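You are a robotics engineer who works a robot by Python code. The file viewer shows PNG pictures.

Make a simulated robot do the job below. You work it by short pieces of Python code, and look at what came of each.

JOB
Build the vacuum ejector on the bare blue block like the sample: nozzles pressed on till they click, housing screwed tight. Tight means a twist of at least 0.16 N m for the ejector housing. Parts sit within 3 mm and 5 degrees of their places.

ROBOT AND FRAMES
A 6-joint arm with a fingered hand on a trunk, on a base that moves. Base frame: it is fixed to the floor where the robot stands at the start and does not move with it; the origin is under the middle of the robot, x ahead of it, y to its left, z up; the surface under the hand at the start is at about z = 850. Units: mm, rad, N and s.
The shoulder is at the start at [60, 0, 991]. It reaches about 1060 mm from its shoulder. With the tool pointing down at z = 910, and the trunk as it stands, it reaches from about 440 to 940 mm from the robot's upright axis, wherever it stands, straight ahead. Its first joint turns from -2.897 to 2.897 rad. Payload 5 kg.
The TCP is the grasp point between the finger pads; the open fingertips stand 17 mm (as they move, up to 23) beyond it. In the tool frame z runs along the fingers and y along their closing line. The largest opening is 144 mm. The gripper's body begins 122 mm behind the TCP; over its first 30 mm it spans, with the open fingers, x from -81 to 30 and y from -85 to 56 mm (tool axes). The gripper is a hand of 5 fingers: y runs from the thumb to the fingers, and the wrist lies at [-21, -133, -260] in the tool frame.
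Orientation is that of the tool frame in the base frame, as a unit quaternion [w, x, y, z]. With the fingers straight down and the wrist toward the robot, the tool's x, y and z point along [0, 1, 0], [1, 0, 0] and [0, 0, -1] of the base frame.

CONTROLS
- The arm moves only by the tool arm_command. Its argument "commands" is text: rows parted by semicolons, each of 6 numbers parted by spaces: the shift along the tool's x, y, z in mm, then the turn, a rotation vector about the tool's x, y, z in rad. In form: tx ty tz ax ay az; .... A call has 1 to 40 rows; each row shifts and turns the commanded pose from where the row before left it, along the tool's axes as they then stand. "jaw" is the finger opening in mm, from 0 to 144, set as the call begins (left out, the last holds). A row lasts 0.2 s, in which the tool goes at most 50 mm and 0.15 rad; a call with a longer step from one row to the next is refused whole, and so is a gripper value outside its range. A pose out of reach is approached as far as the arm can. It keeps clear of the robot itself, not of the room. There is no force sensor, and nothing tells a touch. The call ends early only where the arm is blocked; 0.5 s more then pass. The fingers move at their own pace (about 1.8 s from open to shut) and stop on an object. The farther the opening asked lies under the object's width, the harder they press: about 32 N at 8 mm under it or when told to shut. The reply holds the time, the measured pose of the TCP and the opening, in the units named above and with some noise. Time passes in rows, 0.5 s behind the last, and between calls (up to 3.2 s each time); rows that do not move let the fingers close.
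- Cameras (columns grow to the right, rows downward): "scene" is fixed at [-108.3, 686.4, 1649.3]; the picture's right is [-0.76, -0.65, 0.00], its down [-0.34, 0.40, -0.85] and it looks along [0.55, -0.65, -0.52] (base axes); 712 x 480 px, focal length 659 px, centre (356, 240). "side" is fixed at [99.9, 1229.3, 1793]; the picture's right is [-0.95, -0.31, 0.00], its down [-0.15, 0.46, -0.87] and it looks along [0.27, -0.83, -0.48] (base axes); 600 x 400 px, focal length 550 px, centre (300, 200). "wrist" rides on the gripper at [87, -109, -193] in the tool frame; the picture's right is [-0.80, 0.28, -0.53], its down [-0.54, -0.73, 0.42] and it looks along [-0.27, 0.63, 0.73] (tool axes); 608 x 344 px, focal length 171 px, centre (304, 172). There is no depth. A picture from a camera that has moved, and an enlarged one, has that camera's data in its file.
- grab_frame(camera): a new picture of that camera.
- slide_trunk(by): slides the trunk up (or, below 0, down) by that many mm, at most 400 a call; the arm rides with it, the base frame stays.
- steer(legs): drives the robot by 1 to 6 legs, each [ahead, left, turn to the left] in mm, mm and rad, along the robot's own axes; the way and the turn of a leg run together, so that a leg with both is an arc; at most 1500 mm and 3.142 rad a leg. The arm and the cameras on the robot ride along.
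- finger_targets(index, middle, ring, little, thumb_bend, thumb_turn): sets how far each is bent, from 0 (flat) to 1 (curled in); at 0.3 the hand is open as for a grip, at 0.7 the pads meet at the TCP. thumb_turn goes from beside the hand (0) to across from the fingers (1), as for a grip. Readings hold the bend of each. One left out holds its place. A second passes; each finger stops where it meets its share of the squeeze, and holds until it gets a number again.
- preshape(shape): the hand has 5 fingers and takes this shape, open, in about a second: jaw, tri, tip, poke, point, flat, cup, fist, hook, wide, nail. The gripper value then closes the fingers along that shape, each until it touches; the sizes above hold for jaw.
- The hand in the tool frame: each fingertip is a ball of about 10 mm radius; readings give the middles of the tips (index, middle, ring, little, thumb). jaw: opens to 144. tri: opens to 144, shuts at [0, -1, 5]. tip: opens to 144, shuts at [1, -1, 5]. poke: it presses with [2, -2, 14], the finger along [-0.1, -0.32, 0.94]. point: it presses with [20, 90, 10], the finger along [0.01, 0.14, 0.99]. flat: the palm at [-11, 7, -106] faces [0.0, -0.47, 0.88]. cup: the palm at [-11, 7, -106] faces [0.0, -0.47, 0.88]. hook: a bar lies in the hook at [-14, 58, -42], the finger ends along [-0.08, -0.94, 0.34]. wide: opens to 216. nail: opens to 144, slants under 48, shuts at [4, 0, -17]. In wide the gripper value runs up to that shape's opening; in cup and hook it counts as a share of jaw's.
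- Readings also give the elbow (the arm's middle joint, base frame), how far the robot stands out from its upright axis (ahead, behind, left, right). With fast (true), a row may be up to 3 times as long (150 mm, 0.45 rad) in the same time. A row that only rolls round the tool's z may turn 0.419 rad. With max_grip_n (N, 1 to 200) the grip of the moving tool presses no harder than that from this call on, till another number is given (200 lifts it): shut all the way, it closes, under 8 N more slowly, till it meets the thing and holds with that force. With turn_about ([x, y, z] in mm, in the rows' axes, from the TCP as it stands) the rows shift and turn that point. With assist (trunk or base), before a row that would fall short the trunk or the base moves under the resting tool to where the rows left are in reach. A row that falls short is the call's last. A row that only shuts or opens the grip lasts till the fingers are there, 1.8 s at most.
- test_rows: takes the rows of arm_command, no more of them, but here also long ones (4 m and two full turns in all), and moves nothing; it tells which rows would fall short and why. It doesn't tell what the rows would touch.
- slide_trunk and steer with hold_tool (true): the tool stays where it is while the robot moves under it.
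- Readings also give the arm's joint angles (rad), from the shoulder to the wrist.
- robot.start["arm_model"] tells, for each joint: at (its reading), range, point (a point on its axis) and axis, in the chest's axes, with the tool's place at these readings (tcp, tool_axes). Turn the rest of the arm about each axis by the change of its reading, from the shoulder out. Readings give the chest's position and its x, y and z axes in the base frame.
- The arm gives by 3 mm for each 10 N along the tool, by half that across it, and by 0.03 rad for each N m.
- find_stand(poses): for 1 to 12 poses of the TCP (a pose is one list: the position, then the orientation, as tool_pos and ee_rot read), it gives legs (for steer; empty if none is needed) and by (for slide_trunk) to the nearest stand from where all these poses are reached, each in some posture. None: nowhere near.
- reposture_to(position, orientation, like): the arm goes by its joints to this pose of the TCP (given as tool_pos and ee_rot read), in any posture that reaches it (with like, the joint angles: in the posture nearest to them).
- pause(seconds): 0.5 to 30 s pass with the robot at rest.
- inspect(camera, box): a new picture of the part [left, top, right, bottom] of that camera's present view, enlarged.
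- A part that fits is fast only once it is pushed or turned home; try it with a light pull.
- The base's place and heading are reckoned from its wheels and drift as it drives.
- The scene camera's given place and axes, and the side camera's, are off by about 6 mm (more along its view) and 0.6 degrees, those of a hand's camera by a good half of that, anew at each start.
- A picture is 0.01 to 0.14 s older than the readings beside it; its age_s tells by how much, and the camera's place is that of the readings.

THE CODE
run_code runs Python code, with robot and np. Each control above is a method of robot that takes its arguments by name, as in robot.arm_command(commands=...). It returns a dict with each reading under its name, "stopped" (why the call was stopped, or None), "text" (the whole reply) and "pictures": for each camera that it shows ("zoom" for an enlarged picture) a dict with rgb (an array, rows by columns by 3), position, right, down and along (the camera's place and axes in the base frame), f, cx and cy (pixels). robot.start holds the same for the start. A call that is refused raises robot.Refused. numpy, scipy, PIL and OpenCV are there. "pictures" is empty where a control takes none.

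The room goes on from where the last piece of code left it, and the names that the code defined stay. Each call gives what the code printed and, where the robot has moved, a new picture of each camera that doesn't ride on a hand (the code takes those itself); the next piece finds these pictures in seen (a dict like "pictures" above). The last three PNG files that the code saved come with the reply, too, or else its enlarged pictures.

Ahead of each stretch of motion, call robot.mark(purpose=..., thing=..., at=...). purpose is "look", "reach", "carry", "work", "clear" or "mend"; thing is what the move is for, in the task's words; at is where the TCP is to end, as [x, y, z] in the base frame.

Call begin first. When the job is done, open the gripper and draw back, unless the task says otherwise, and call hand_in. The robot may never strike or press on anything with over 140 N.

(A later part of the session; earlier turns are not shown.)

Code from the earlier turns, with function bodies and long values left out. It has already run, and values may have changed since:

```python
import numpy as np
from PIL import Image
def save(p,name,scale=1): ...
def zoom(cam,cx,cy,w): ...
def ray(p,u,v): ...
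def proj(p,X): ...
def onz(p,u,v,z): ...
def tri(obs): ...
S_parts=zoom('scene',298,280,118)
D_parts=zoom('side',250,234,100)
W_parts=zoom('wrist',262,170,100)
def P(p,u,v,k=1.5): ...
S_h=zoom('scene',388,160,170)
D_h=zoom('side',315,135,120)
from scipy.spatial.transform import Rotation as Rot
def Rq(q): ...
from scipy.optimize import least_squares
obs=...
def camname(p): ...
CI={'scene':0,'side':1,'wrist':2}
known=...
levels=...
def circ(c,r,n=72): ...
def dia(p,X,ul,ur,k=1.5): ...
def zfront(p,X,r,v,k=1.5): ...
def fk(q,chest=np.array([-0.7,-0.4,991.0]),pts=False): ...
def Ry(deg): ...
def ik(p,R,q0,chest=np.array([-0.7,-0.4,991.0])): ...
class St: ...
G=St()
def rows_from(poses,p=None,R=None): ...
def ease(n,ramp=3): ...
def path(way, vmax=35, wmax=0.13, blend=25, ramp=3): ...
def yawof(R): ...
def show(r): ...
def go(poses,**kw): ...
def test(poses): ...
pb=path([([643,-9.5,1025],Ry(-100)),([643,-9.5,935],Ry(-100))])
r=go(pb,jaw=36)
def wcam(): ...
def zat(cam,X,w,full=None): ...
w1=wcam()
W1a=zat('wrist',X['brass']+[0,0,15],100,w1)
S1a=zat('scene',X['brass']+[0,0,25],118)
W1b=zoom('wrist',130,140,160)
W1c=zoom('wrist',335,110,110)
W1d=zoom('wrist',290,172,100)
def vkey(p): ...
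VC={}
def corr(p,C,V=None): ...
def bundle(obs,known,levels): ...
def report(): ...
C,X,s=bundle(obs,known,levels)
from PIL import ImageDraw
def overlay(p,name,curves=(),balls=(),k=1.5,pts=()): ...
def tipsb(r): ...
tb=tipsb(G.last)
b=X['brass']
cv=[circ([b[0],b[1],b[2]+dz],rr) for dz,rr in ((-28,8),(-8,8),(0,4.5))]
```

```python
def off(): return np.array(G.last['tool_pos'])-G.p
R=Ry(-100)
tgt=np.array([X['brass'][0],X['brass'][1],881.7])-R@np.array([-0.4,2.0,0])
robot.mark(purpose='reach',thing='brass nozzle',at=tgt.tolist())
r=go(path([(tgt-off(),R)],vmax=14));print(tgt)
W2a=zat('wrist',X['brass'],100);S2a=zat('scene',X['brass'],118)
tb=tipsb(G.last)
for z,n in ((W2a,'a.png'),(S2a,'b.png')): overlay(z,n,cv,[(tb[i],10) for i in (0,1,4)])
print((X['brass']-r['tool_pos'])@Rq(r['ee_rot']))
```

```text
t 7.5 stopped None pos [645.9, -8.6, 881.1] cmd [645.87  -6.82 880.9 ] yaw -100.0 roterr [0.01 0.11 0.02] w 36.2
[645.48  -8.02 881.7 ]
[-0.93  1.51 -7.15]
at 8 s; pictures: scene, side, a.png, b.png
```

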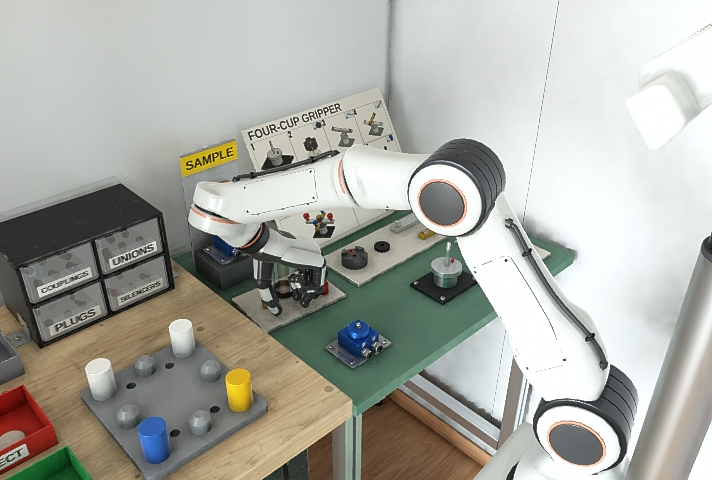

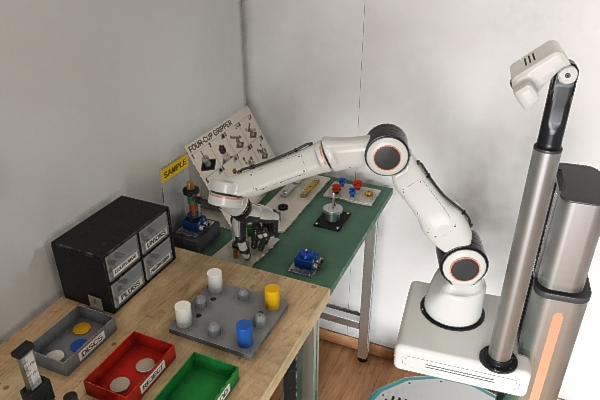

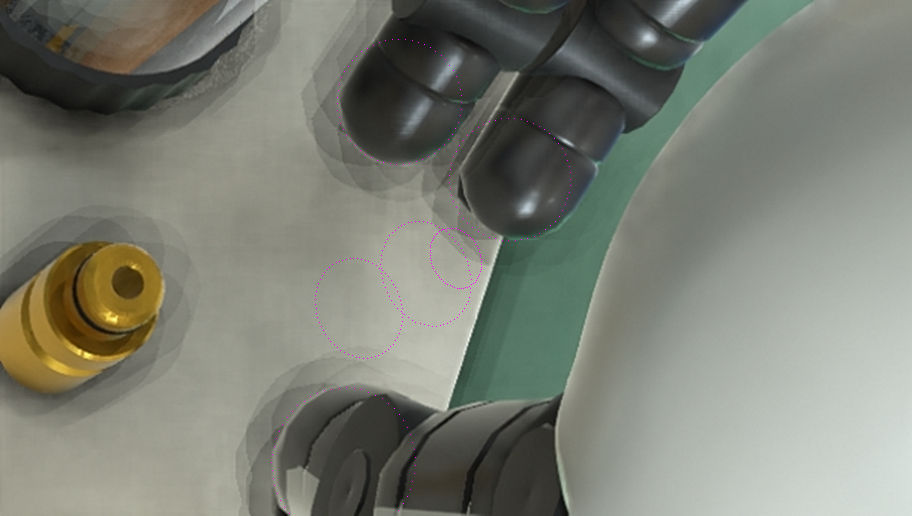

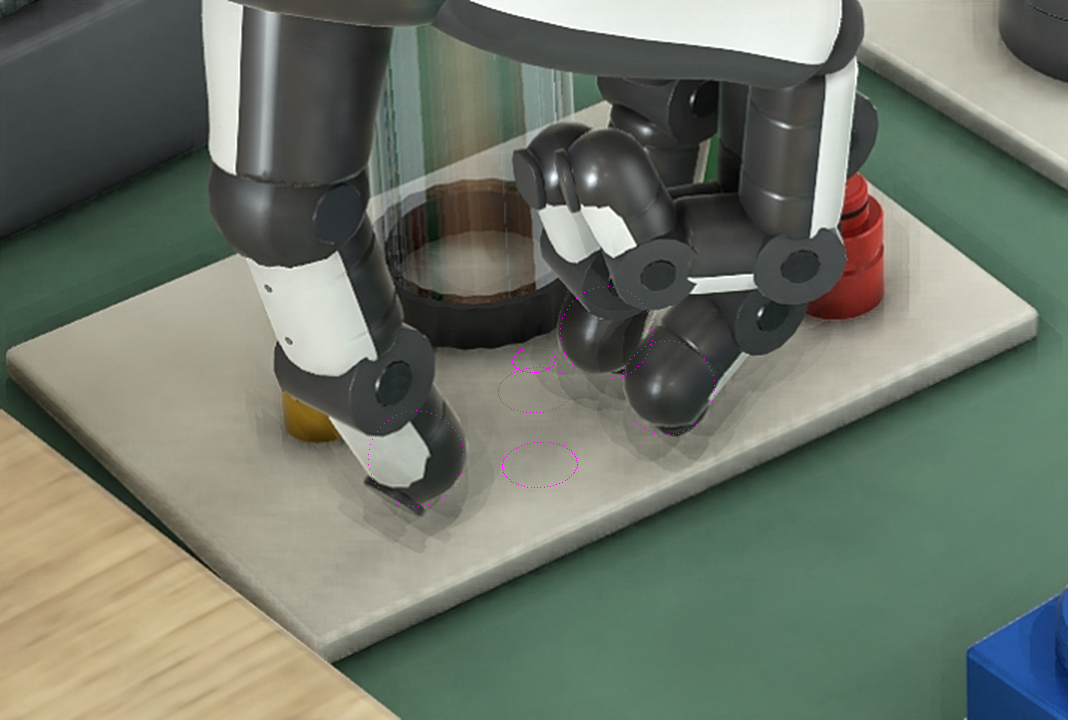

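```python
w2=wcam();save(w2,'a.png',2)
guess=onz(corr(W2a,C),(127+.5)/1.5,(282+.5)/1.5,X['brass'][2]);print(guess)
W2b=zat('wrist',guess,100,w2)
D2b=zat('side',guess,100)
def cyl(b,spec): return [circ([b[0],b[1],b[2]+dz],rr) for dz,rr in spec]
BR=((-28,8),(-8,8),(0,4.5))
h=X['hous']
cv2=cyl(guess,BR)+cyl(h,((-122.5,25.3),(-111,25.3),(-23,25),(0,9)))+cyl(X['red'],((-30,11),(-8,11),(0,6)))+cyl(X['green'],((-28,14),(0,14)))
overlay(W2b,'b.png',cv2);overlay(S2a,'c.png',cv2)
print((guess-G.last['tool_pos'])@Rq(G.last['ee_rot']))
```

```text
[692.01  10.78 888.25]
[ 42.04 -27.08  -7.24]
at 8 s; pictures: a.png, b.png, c.png
```

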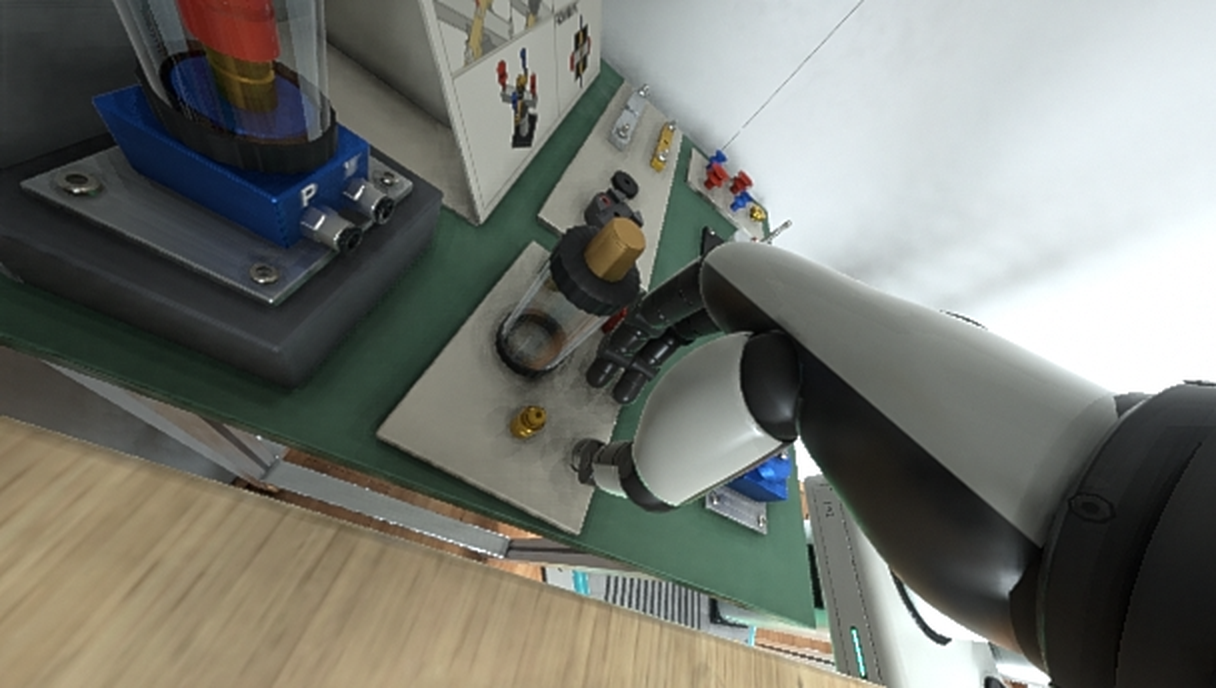

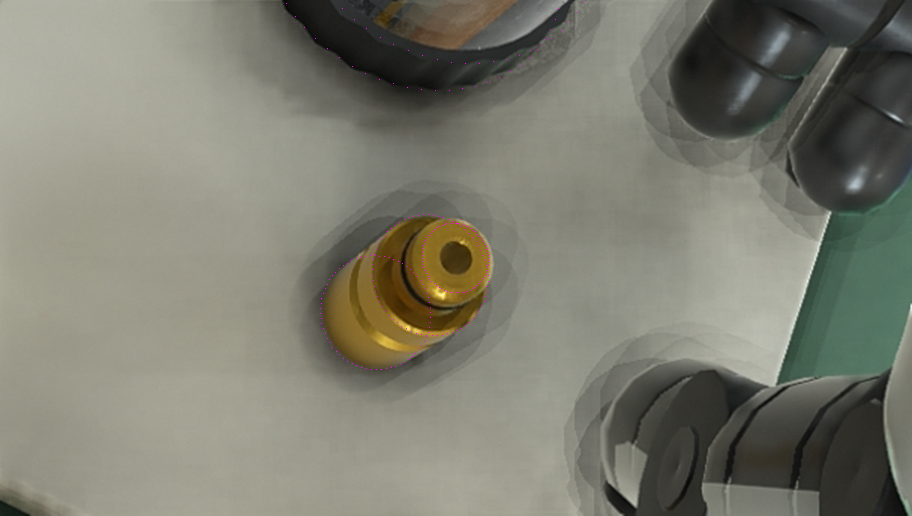

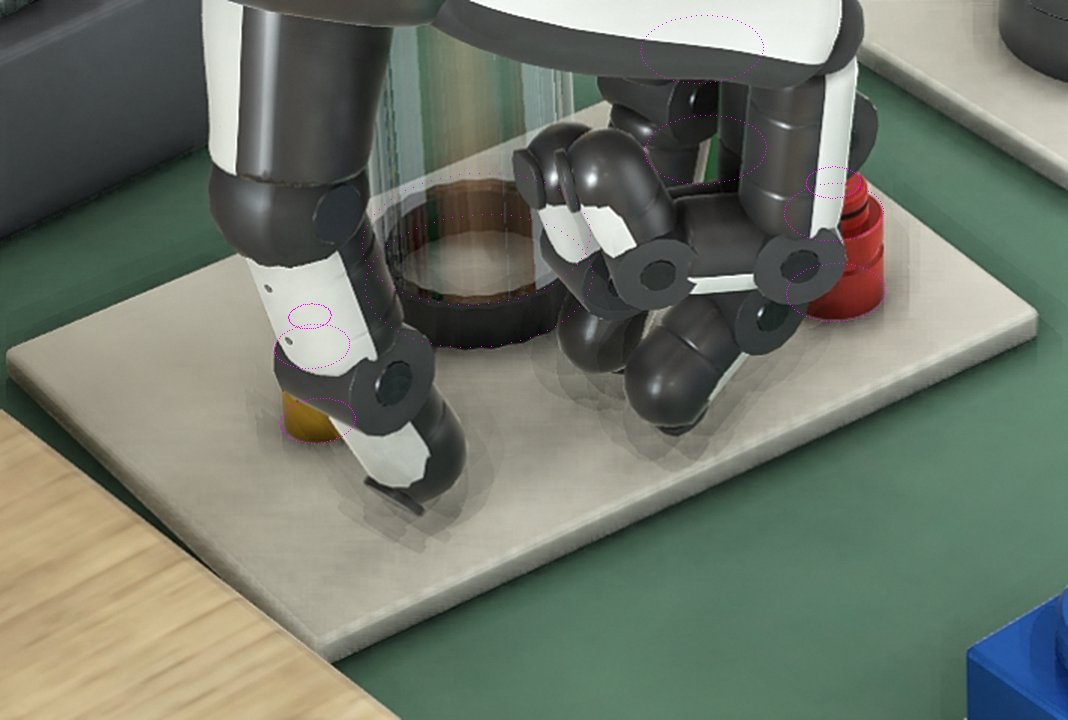

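```python
X['brass2']=guess
def T2B(pt,r=None):
    r=G.last if r is None else r
    return np.asarray(pt,float)@Rq(r['ee_rot']).T+r['tool_pos']
def B2T(pt,r=None):
    r=G.last if r is None else r
    return (np.asarray(pt,float)-r['tool_pos'])@Rq(r['ee_rot'])
camT=np.array([87,-109,-193.])
S2c=zat('scene',T2B([20,-60,-150]),180);D2c=zat('side',T2B([20,-60,-150]),130)
overlay(S2c,'a.png',pts=[T2B(camT),T2B([-21,-133,-260]),T2B([-21,-91,-204])]);overlay(D2c,'b.png',pts=[T2B(camT),T2B([-21,-133,-260]),T2B([-21,-91,-204])])
overlay(D_h,'c.png',pts=[T2B(camT,robot.start),T2B([-21,-91,-204],robot.start)],balls=[(T2B(camT,robot.start),20)])
```

```text
at 8 s; pictures: a.png, b.png, c.png
```

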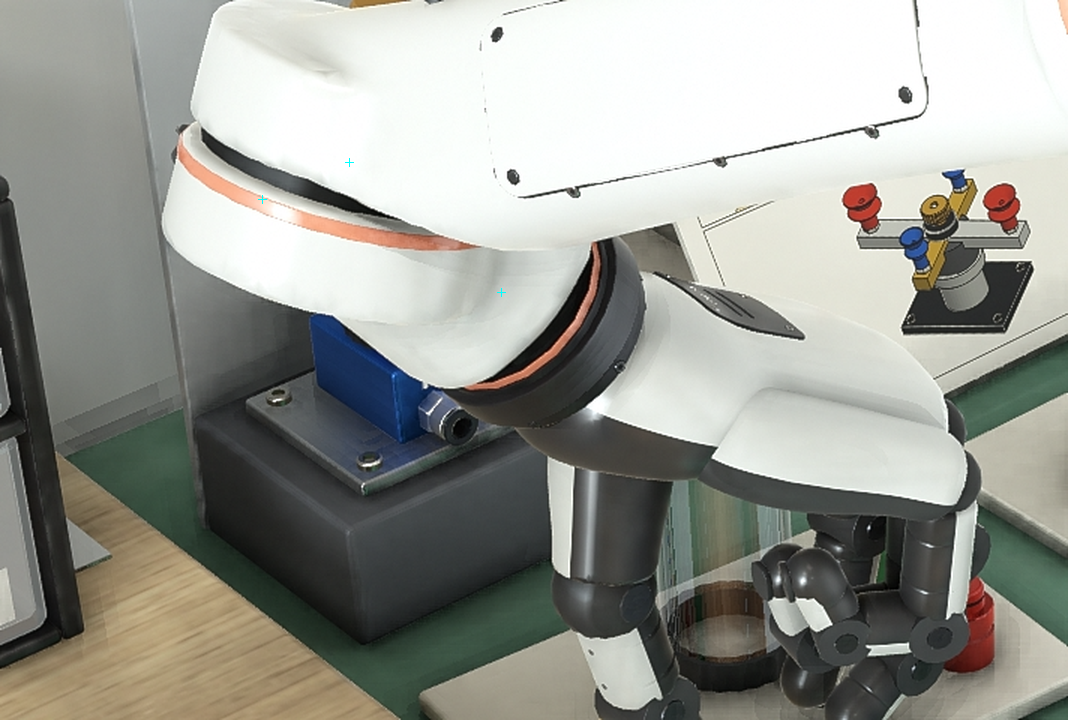

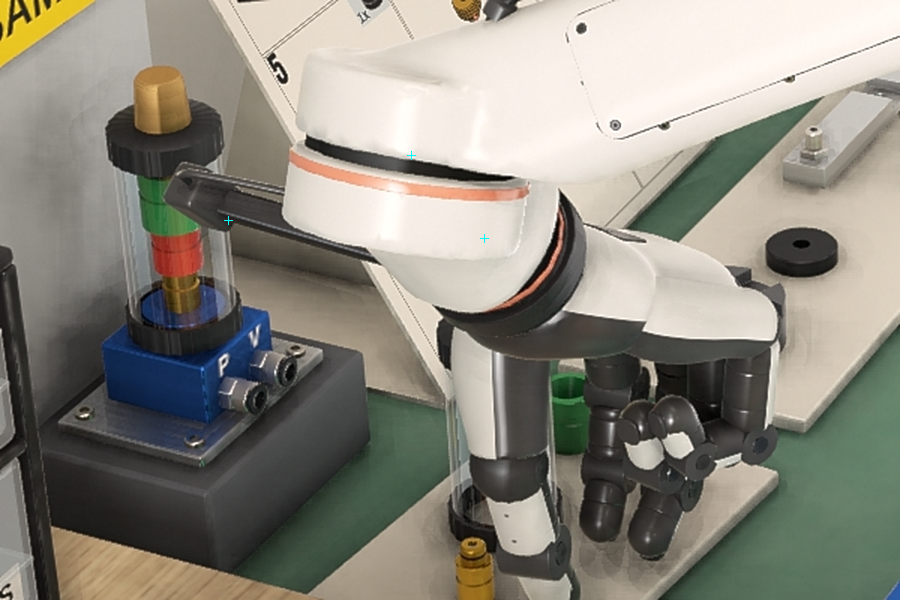

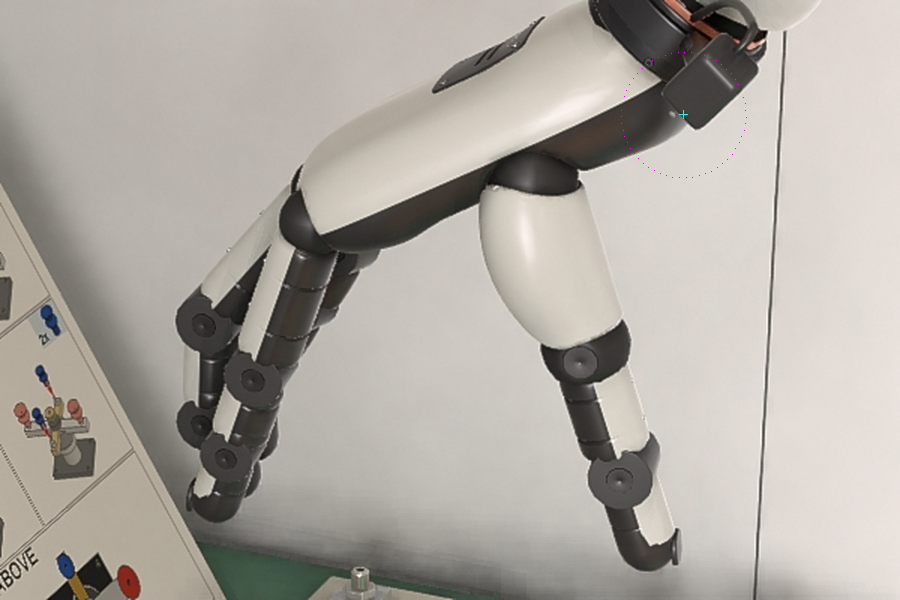

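```python
def ctri(L): return tri([(corr(p,C),u+.5,v+.5) for p,u,v in L])
for n,L in (('PIP',[P(S_h,285,312),P(D_h,254,380)]),('DIP',[P(S_h,259,411),P(D_h,226,458)]),('thumbMCP',[P(S_h,667,362),P(D_h,580,361)]),('thumbIP',[P(S_h,717,540),P(D_h,618,480)]),('MCPball',[P(S_h,352,110),P(D_h,305,220)])):
    Xp,e=ctri(L);print(n,B2T(Xp,robot.start),e)
s0=robot.start['pictures']['scene'];d0=robot.start['pictures']['side']
print('drawer corner',ctri([(s0,162,212),(d0,171,208)]),'sign',ctri([(s0,180,156),(d0,161,167)]),ctri([(s0,236,139),(d0,187,153)]))
print('poster',ctri([(s0,241,129),(d0,186,151)]),ctri([(s0,380,87),(d0,247,106)]), onz(corr(W_parts,C),718/1.5,252/1.5,853),onz(corr(W_parts,C),911/1.5,402/1.5,853))
r1=G.log[0][2]
for u,v in ((562,254),(701,88)):
    o,d=ray(corr(W1d,C),u/1.5,v/1.5);o=B2T(o,r1);d=d@Rq(r1['ee_rot'])
    print([o+d*(xx-o[0])/d[0] for xx in (22,25,28)])
# thumb bulge outline
for u,v in ((690,345),(765,110)):
    o,d=ray(corr(W1a,C),u/1.5,v/1.5);o=B2T(o,r1);d=d@Rq(r1['ee_rot'])
    print([o+d*(zz-o[2])/d[2] for zz in (-60,-80,-100)])
q=np.array(G.last['joint angles'])
for y in (-130,-140,-150,-160,-170):
    R=Ry(y);p=np.array([692,10.8,881.5]);q,e=ik(p,R,q)
    print(y,q,round(e,1),'housing',(X['hous']-p)@R,'cam',p+R@camT,'wrist',p+R@[-21,-133,-260])
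```

```text
PIP [ 24.41  59.9  -52.61] [0.05, 0.05]
DIP [ 20.59  72.48 -18.48] [0.22, 0.22]
thumbMCP [ 19.6  -60.25 -73.45] [0.17, 0.17]
thumbIP [ 13.25 -74.   -26.67] [0.03, 0.03]
MCPball [  19.4    41.73 -113.19] [1.12, 1.12]
drawer corner (array([ 812.34,  130.17, 1073.62]), [2.85, 2.85]) sign (array([ 899.13,   18.81, 1124.45]), [2.82, 2.82]) (array([ 887.14, -109.95, 1118.29]), [0.84, 0.84])
poster (array([ 907.47, -140.19, 1117.43]), [8.25, 8.25]) (array([ 887.77, -579.61, 1109.93]), [1.05, 1.05]) [ 774.35 -137.67  853.  ] [ 764.56 -241.43  853.  ]
[array([22.  , 46.57, -6.03]), array([ 25.  ,  39.3 , -14.52]), array([ 28.  ,  32.03, -23.01])]
[array([ 22.  ,  63.38, -36.94]), array([ 25.  ,  55.33, -44.  ]), array([ 28.  ,  47.28, -51.06])]
[array([  8.58, -41.39, -60.  ]), array([ 20.66, -52.09, -80.  ]), array([  32.74,  -62.78, -100.  ])]
[array([  6.68, -10.91, -60.  ]), array([ 19.06, -26.31, -80.  ]), array([  31.43,  -41.71, -100.  ])]
-130 [-0.18  0.91  0.    0.84 -1.34  2.42  1.5 ] 0.0 housing [  45.74   38.11 -101.93] cam [ 828.71   38.38 1074.5 ] wrist [ 761.4   126.18 1141.5 ]
-140 [-0.16  1.    0.    0.69 -1.48  2.67  1.42] 0.0 housing [  51.66   29.59 -101.93] cam [ 831.42   14.22 1074.5 ] wrist [ 780.39  112.38 1141.5 ]
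-150 [-0.13  1.04  0.    0.62 -1.57  2.86  1.39] 4.7 housing [  56.01   20.17 -101.93] cam [ 829.9   -10.04 1074.5 ] wrist [ 796.68   95.49 1141.5 ]
-160 [-0.1   1.03  0.    0.62 -1.47  2.86  1.56] 12.0 housing [  58.66   10.13 -101.93] cam [ 824.18  -33.67 1074.5 ] wrist [ 809.8    76.02 1141.5 ]
-170 [-0.07  1.03  0.    0.62 -1.37  2.86  1.72] 16.9 housing [  59.53   -0.21 -101.93] cam [ 814.45  -55.95 1074.5 ] wrist [ 819.33   54.58 1141.5 ]
at 8 s; pictures: none, as the robot has not moved
```

```python
def seg(a,b,r,n=8): return [(np.array(a)+(np.array(b)-a)*t,r) for t in np.linspace(0,1,n)]
def hand(op):
    f=op/2+10;dy=f-28
    S=[]
    for x0,x1,yo in ((11.3,19.4,0),(-12.2,-8,6)):
        tip=np.array([x0,f,5.5]);dip=np.array([x0+.8,43+.8*dy+yo,-10]);pip=np.array([x0+3.5,51+.4*dy+yo*2,-47]);mcp=np.array([x1,42,-113])
        S+=seg(tip,dip,10.5)+seg(dip,pip,11.8)+seg(pip,mcp,12)
    tip=np.array([0,-f,5.]);ip=np.array([0,-40-.8*dy,-20]);m=np.array([4,-42-.4*dy,-68]);b_=np.array([8,-35,-130])
    S+=seg(tip,ip,11)+seg(ip,m,14)+seg(m,b_,22)
    S+=seg([-35,-10,-78],[-36,0,-60],11)+seg([-36,0,-60],[-38,28,-62],12)+seg([-38,28,-62],[-38,30,-110],12)
    S+=seg([-52,-12,-88],[-56,0,-68],11)+seg([-56,0,-68],[-62,25,-72],12)+seg([-62,25,-72],[-65,25,-115],14)
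    S+=seg([14,35,-125],[5,-60,-175],22)+seg([-60,25,-125],[-45,-60,-175],22)+[(np.array([-21,-91,-204.]),45),(np.array([-21,-133,-275.]),60)]
    S+=seg([92,-118,-205],[0,-110,-225],17)
    return np.array([s_[0] for s_ in S]),np.array([s_[1] for s_ in S])
OB={'housing':[(X['hous'],25.3,860,872),(X['hous'],23.2,872,948),(X['hous'],25.3,947,960),(X['hous'],12,960,984)],
    'sample':[(X['stop'],26,900,1038),(X['stop'],12,1038,1062)],'red':[(X['red'],11,860,891)],'green':[(X['green'],14,860,889)],
    'brass':[(X['brass2'],8,860,889)],'drawers':[([862,175],68,900,1078)],'hub':[(X['hub'],27,860,888)]}
def clear(poses,op,skip=()):
    Hc,Hr=hand(op);out={}
    for p,R in poses:
        Q=Hc@R.T+p
        for n,L in OB.items():
            if n in skip: continue
            for c,rr,z0,z1 in L:
                dr=np.maximum(np.hypot(Q[:,0]-c[0],Q[:,1]-c[1])-rr,0);dz=np.maximum(np.maximum(z0-Q[:,2],Q[:,2]-z1),0)
                out[n]=min(out.get(n,1e9),round(float((np.hypot(dr,dz)-Hr).min()),1))
        # poster: plane through its foot and top edge
        a=np.array([774.4,-137.7,853]);n_=np.cross(np.array([764.6,-241.4,853])-a,np.array([915,-150,1115])-a);n_/=np.linalg.norm(n_);n_*=-np.sign(n_[0])
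        m=Q[:,1]<-120
        if m.any(): out['poster']=min(out.get('poster',1e9),round(float((((Q-a)@n_)-Hr)[m].min()),1))
    return out
YB=-147;R=Ry(YB)
tgt=np.array([X['brass2'][0],X['brass2'][1],882.0])-R@np.array([-0.4,2.0,0])
def orbit(y,hx,hy,z):
    R=Ry(y);return (np.r_[X['hous'][:2],z]-R@np.array([hx,hy,0])-off(),R)
way=[orbit(-100,62.5,28.8,915),orbit(-116,62,27,918),orbit(-132,60,26,918),(tgt+[0,0,32]-off(),R)]
pb=path(way,vmax=16,wmax=0.1,blend=8);print(len(pb),clear([(p+off(),R_) for p,R_ in pb],36),clear([(tgt+[0,0,dz],R) for dz in range(0,33,4)],36),clear([(tgt,R)],12,skip=['brass']))
test(pb+[(tgt,R)])
```

```text
14 {'housing': 9.6, 'sample': 46.5, 'red': 21.2, 'green': 56.4, 'brass': 15.8, 'drawers': 38.4, 'hub': 126.0} {'housing': 6.4, 'sample': 20.5, 'red': 55.6, 'green': 77.1, 'brass': 10.0, 'drawers': 25.3, 'hub': 159.9} {'housing': 5.1, 'sample': 20.5, 'red': 61.1, 'green': 79.0, 'drawers': 25.3, 'hub': 162.6}
would fall short: row 13 (row 13: joint 5 at its end (1 is at the shoulder); short by 3.0 mm and 0.035 rad; the last pose is in reach with the trunk moved by 50.0 mm; with assist the robot looks for a place from which the rows are in reach)
fingertips at the last pose, as now bent (base frame): [[677.0, -15.0, 877.0], [664.0, 5.0, 876.0], [683.0, 45.0, 961.0], [675.0, 60.0, 970.0], [718.0, 26.0, 878.0]]
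at 8 s; pictures: scene, side
```

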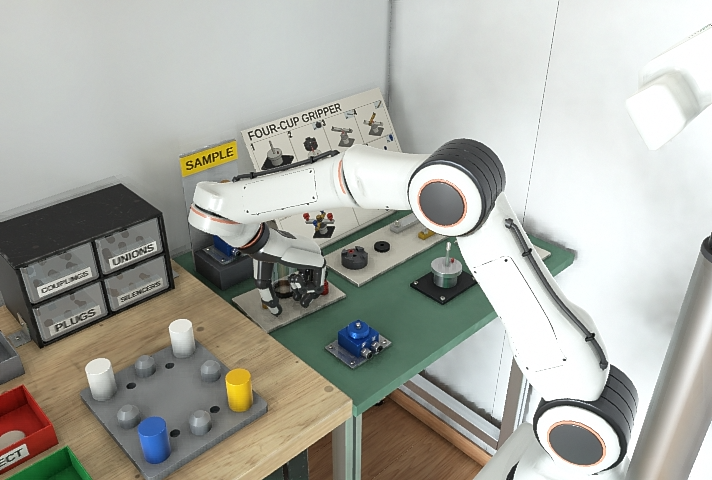

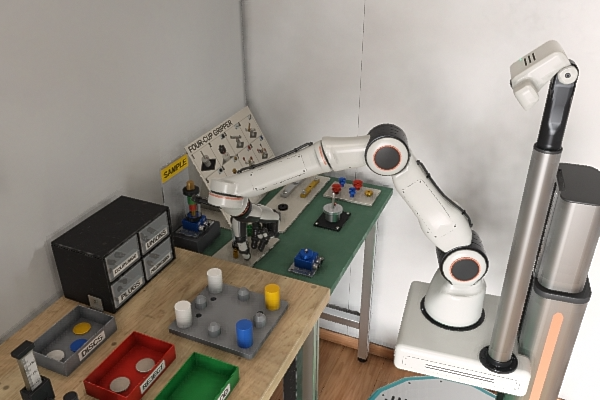

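```python
ch=np.array([-0.7,-0.4,991.0+60])
q=np.array(G.last['joint angles'])
for p,y in ((tgt,-147),(tgt+[0,0,35],-147),([483.6,-23.5,921],-100),([483.6,-23.5,921],-60),([483.6,-23.5,921],0)):
    q,e=ik(np.array(p,float),Ry(y),q,ch);print(p,y,q,round(e,1))
robot.mark(purpose='mend',thing='brass nozzle',at=(tgt+[0,0,30]).tolist())
o_=off()
r=robot.slide_trunk(by=60);G.p=G.p+[0,0,60];show(r);print(r['chest position'])
way=[orbit(-116,62,27,935),orbit(-132,60,26,925),(tgt+[0,0,30]-off(),R)]
pb=path(way,vmax=16,wmax=0.11,blend=8);print(len(pb),clear([(p+off(),R_) for p,R_ in pb],36))
test(pb+[(tgt,R)])
```

```text
[693.91  11.54 882.  ] -147 [-0.14  1.09  0.    0.67 -1.33  2.59  1.62] 0.0
[693.91  11.54 917.  ] -147 [-0.14  1.08  0.    0.6  -1.52  2.79  1.42] 0.0
[483.6, -23.5, 921] -100 [-0.26  0.14  0.    2.07 -1.05  1.53  1.83] 0.0
[483.6, -23.5, 921] -60 [-0.24 -0.1   0.    2.34 -1.12  1.04  1.55] 0.0
[483.6, -23.5, 921] 0 [ 0.15 -0.26  0.    2.49  0.25  0.32 -0.52] 0.0
t 8.8 stopped None pos [644.5, -7.9, 940.4] cmd [645.87  -6.82 940.9 ] yaw -100.0 roterr [0.01 0.11 0.02] w 36.2
[1.8, 0.7, 1051.5]
11 {'housing': 9.6, 'sample': 44.7, 'red': 56.5, 'green': 81.4, 'brass': 16.5, 'drawers': 37.4, 'hub': 145.7}
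every row is in reach
fingertips at the last pose, as now bent (base frame): [[676.0, -16.0, 877.0], [663.0, 5.0, 876.0], [683.0, 44.0, 961.0], [675.0, 60.0, 970.0], [718.0, 25.0, 878.0]]
at 9 s; pictures: scene, side
```

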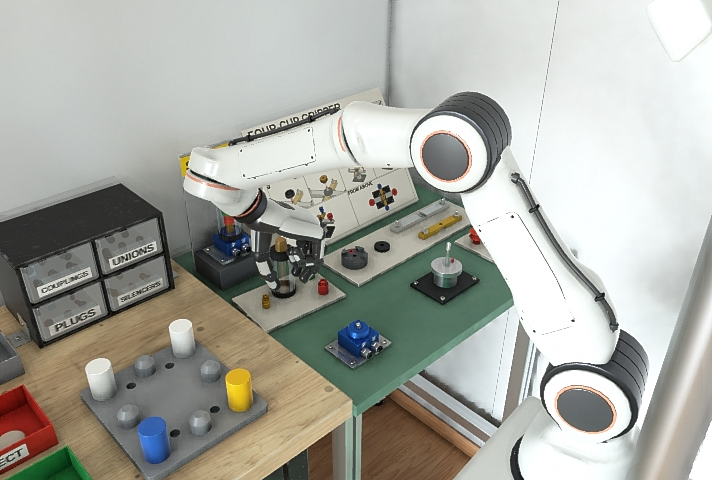

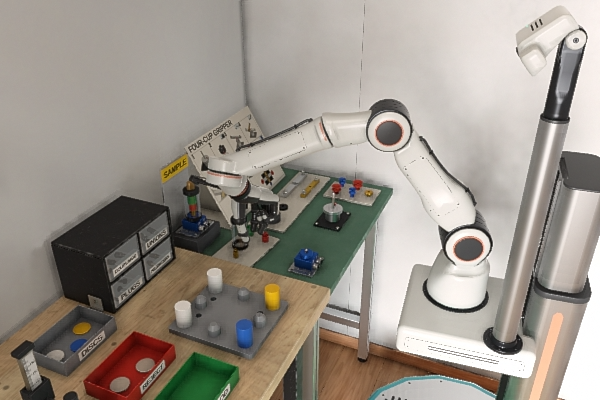

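```python
r=go(pb)
W3a=zat('wrist',X['brass2']+[0,0,15],110);S3a=zat('scene',X['brass2']+[0,0,20],118)
tb=tipsb(G.last)
cv2=cyl(X['brass2'],BR)+cyl(h,((-122.5,25.3),(-111,25.3),(-23,25),(0,9)))
for z,n in ((W3a,'a.png'),(S3a,'b.png')): overlay(z,n,cv2,[(tb[i],10) for i in (0,1,4)])
W3b=zat('wrist',X['hous']-[0,0,50],220);overlay(W3b,'c.png',cv2)
print(B2T(X['brass2']),B2T(X['hous']),r['joint angles'])
```

```text
t 11.6 stopped None pos [695.2, 9.9, 913.4] cmd [695.28  12.61 912.5 ] yaw -147.0 roterr [-0.16 -0.05  0.03] w 36.2
[-2.55  2.17 25.15] [ 52.56  25.34 -69.86] [-0.136, 1.066, 0.0, 0.632, -1.464, 2.728, 1.48]
at 12 s; pictures: scene, side, a.png, b.png, c.png
```

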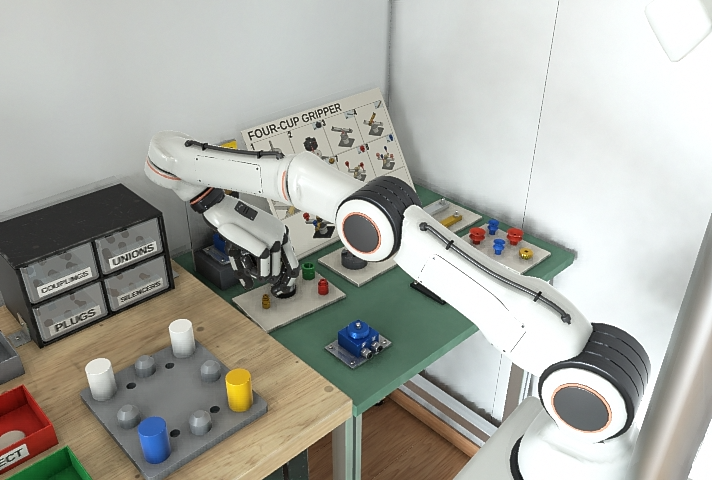

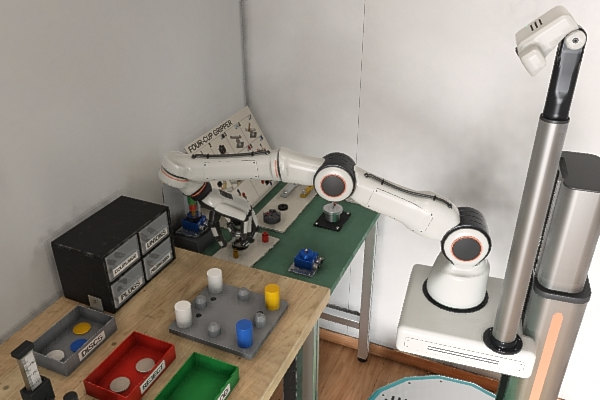

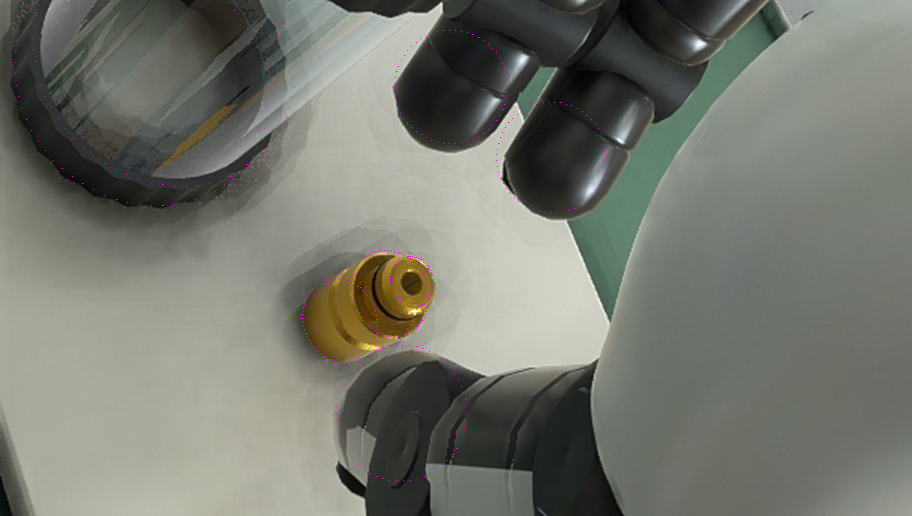

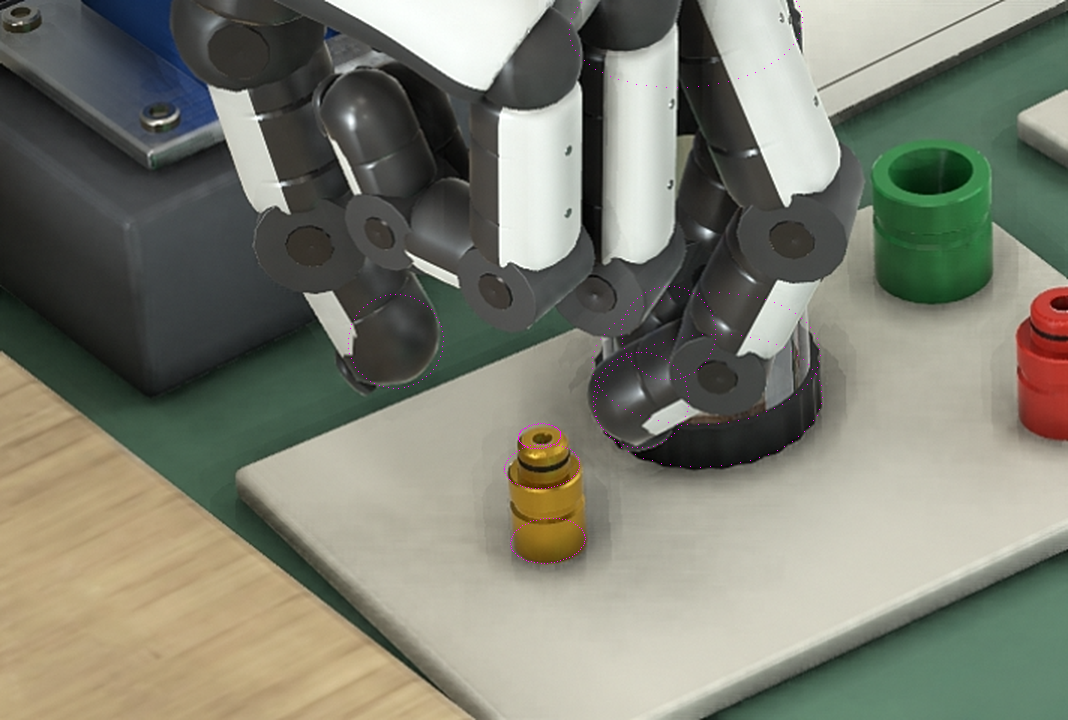

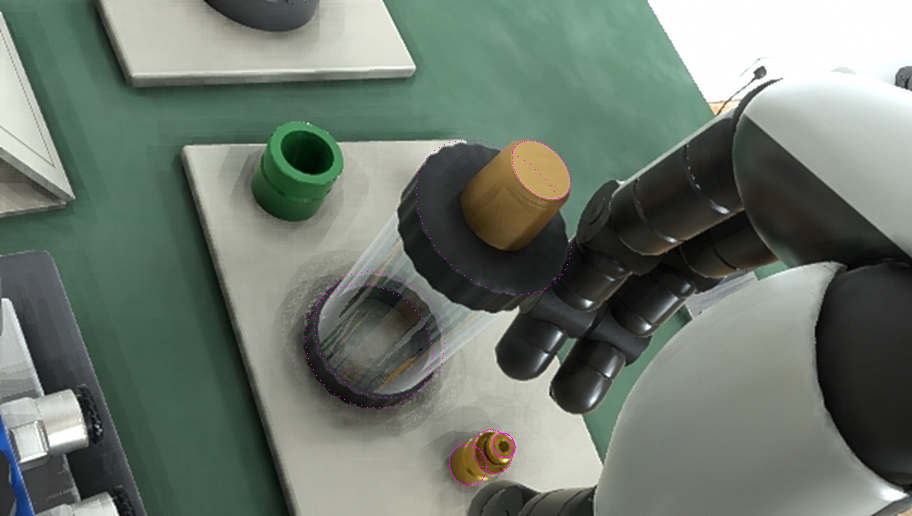

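```python
tgt=np.array([X['brass2'][0],X['brass2'][1],882.0])-R@np.array([0.0,2.0,0])
robot.mark(purpose='reach',thing='brass nozzle',at=tgt.tolist())
r=go(path([(tgt-off(),R)],vmax=10,ramp=2))
W4a=zat('wrist',X['brass2'],100);S4a=zat('scene',X['brass2'],118)
tb=tipsb(G.last)
for z,n in ((W4a,'a.png'),(S4a,'b.png')): overlay(z,n,cv2,[(tb[i],10) for i in (0,1,4)])
print(B2T(X['brass2']),B2T(X['hous']))
```

```text
t 13.0 stopped None pos [694.2, 13.5, 881.0] cmd [693.77  14.58 881.1 ] yaw -147.0 roterr [0.   0.   0.03] w 36.2
[ 1.09  3.32 -7.25] [  55.93   26.41 -102.43]
at 13 s; pictures: scene, side, a.png, b.png
```

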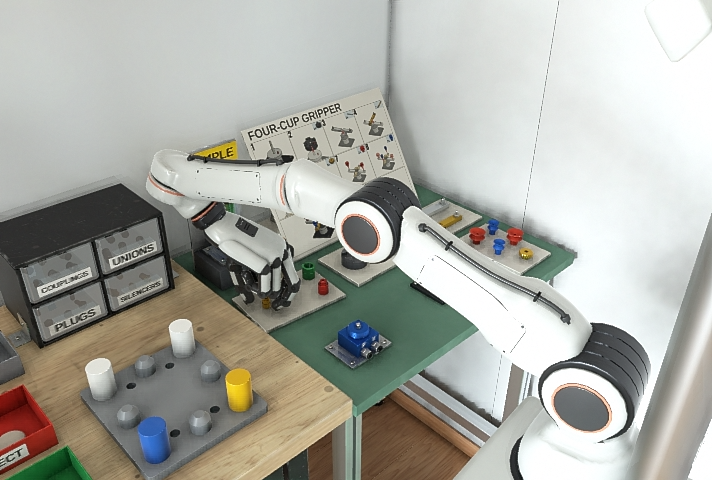

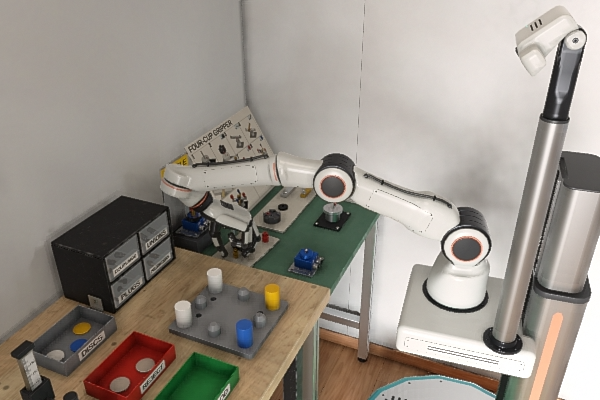

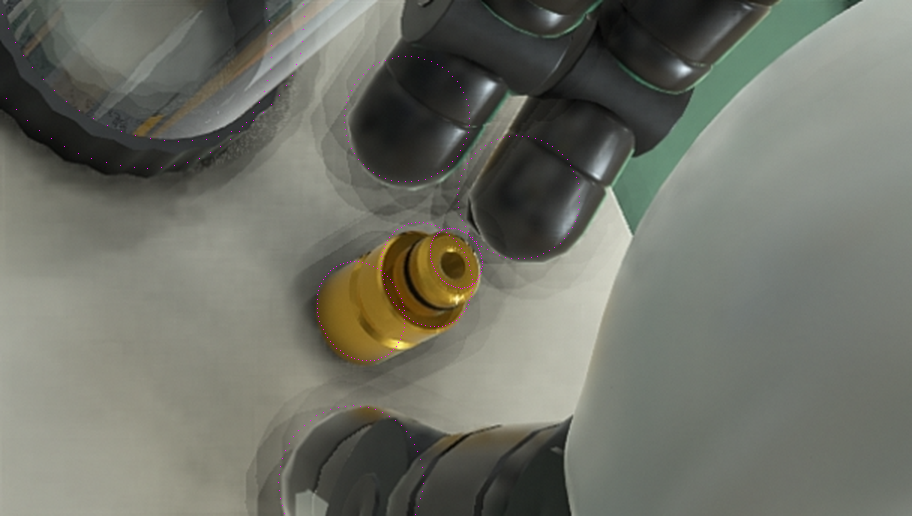

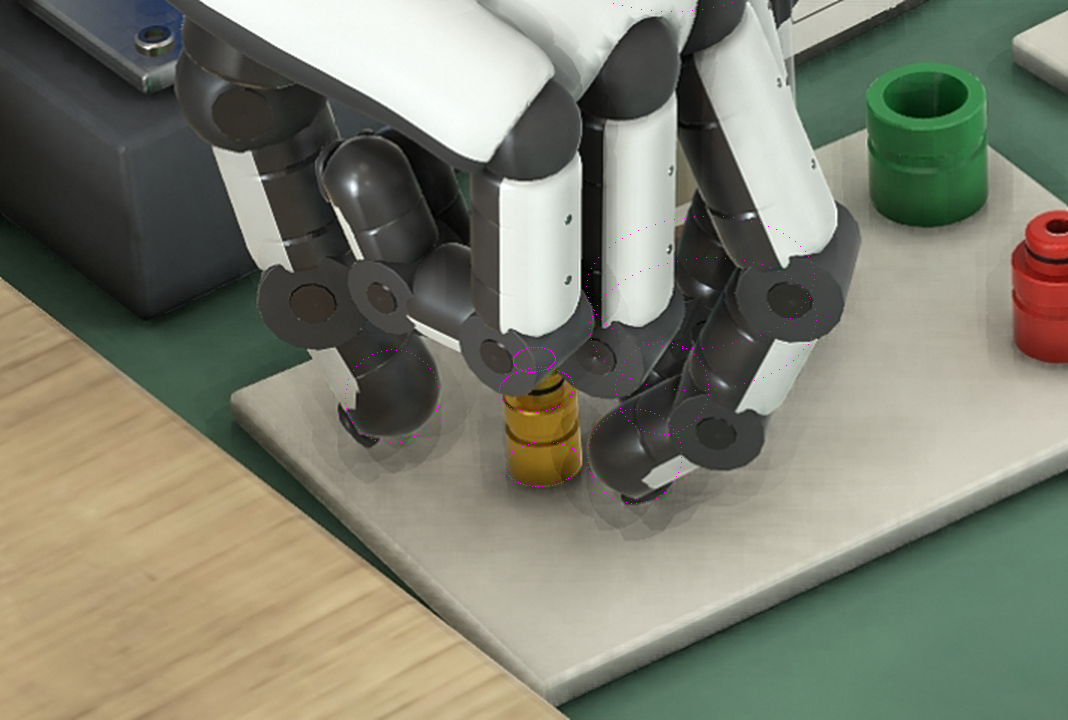

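```python
pp=G.p+G.R@np.array([1.0,0.8,0])
r=go([(pp,G.R)]*6,jaw=0);print(r['fingertips'],r['bend'])
W4a=zat('wrist',X['brass2'],100);S4a=zat('scene',X['brass2'],118)
tb=tipsb(G.last)
for z,n in ((W4a,'a.png'),(S4a,'b.png')): overlay(z,n,cv2,[(tb[i],10) for i in (0,1,4)])
print(B2T(X['brass2']),B2T(X['hous']))
```

```text
t 14.7 stopped None pos [694.5, 11.0, 882.1] cmd [693.64  13.31 881.1 ] yaw -147.0 roterr [-0.16 -0.05  0.03] w 7.1
[[11.5, 12.3, 6.1], [-13.2, 6.5, 4.0], [-35.7, -10.1, -82.0], [-50.9, -10.8, -91.8], [1.8, -12.8, 2.7]] [0.68, 0.71, 0.97, 0.98, 0.67, 1.0]
[-1.16  2.21 -6.15] [  53.95   25.38 -101.16]
at 15 s; pictures: scene, side, a.png, b.png
```

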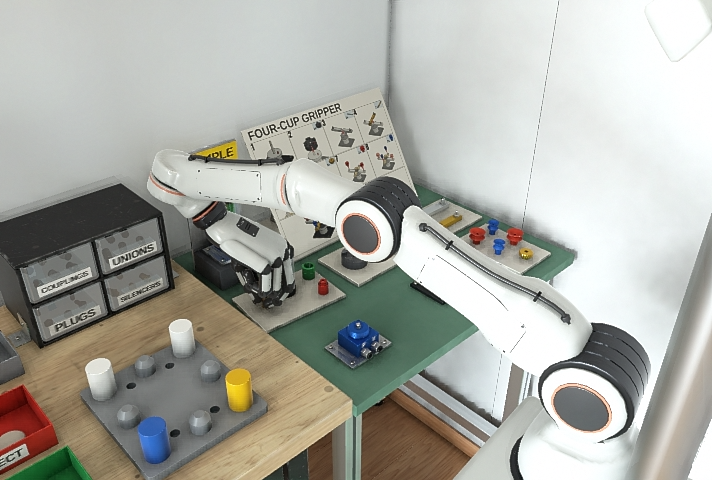

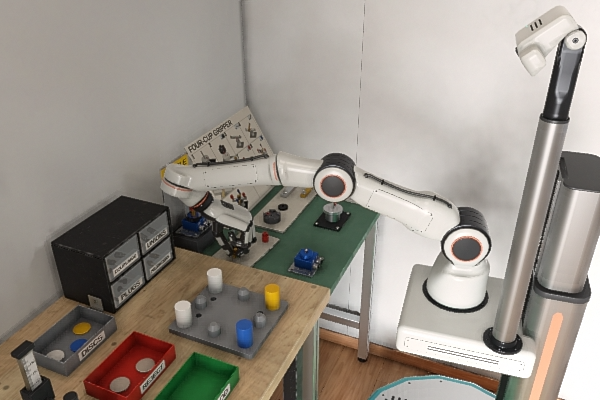

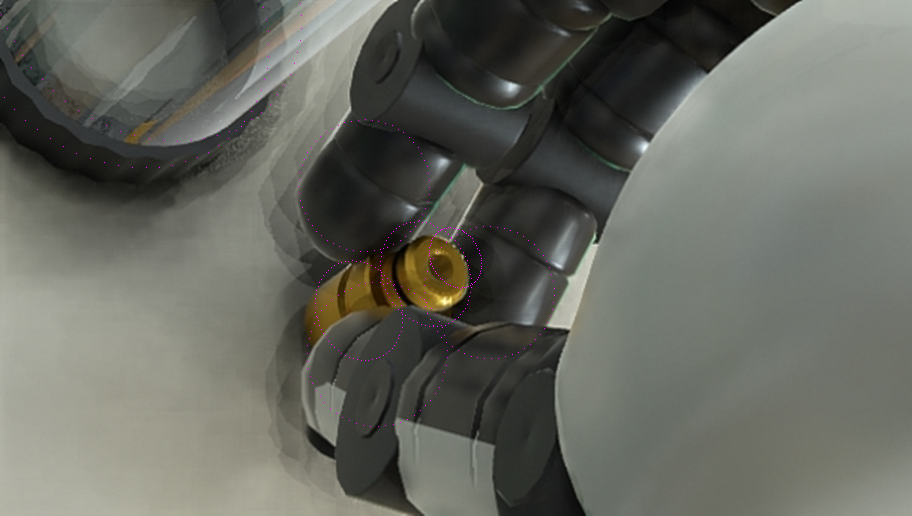

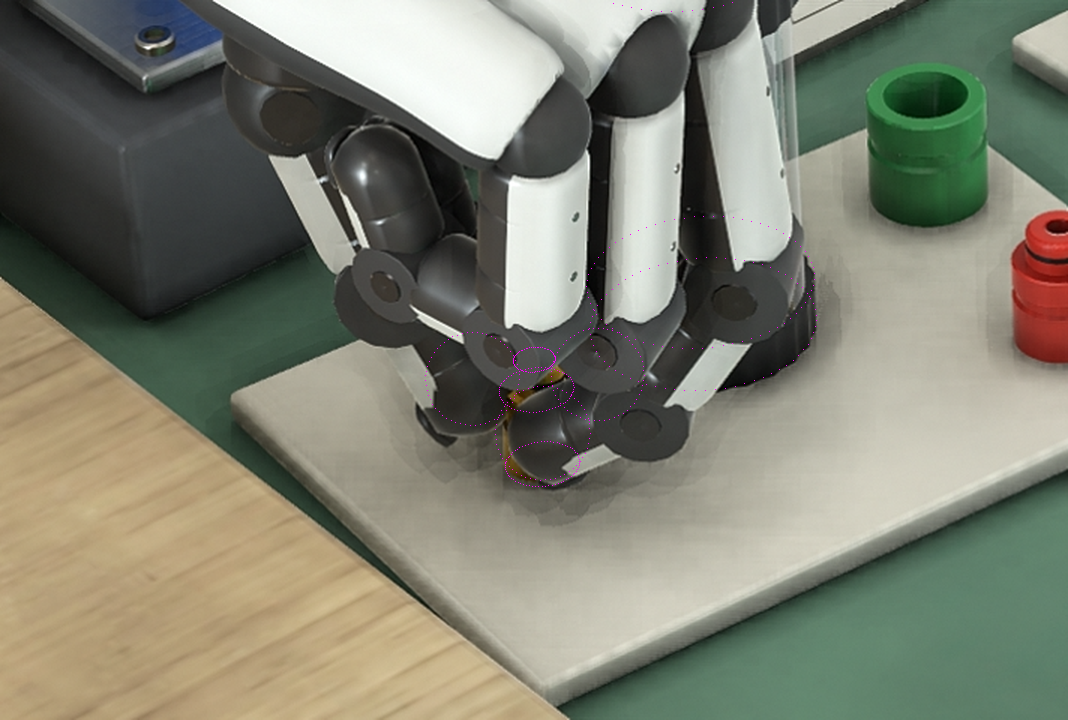

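```python
R=Ry(-100)
hov=np.r_[X['stub'][:2],934.0]-R@np.array([0.5,2.0,0])
robot.mark(purpose='carry',thing='brass nozzle',at=hov.tolist())
o_=np.array([0,-1.2,0.5])
way=[(G.p+[0,0,22],G.R),(np.array([630,12,940.]),Ry(-132)),(hov+[0,0,14]-o_,R),(hov-o_,R)]
pb=path(way,vmax=28,wmax=0.11,blend=12);print(len(pb),clear([(p+off(),R_) for p,R_ in pb],8,skip=['brass']))
test(pb)
r=go(pb);print(r['fingertips'])
def three(Xc,curves=(),ww=90,balls=True):
    Z=[zat('wrist',Xc,ww),zat('scene',Xc,118),zat('side',Xc,100)]
    for z,n in zip(Z,'abc'): overlay(z,n+'.png',curves,k=2 if n!='b' else 1.5)
    return Z
BOSS=((0,3),(-7.8,4),(-7.8,18.2),(-19,19.2))
Z5=three(X['stub']+[0,0,8],cyl(X['stub'],BOSS),ww=100)
```

```text
13 {'housing': 4.3, 'sample': 23.8, 'red': 63.4, 'green': 79.6, 'drawers': 29.3, 'hub': 163.8}
every row is in reach
fingertips at the last pose, as now bent (base frame): [[492.0, -37.0, 928.0], [468.0, -26.0, 930.0], [450.0, -6.0, 1016.0], [435.0, -2.0, 1025.0], [486.0, -9.0, 931.0]]
t 17.8 stopped None pos [483.6, -21.7, 934.5] cmd [483.47 -20.21 933.5 ] yaw -100.2 roterr [ 0.    0.   -0.21] w 0.0
[[12.6, 7.5, 6.6], [-11.5, -3.3, -0.3], [-36.1, -6.3, -93.7], [-53.0, -7.9, -99.8], [4.6, -2.0, 1.0]]
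at 18 s; pictures: scene, side, a.png, b.png, c.png
```

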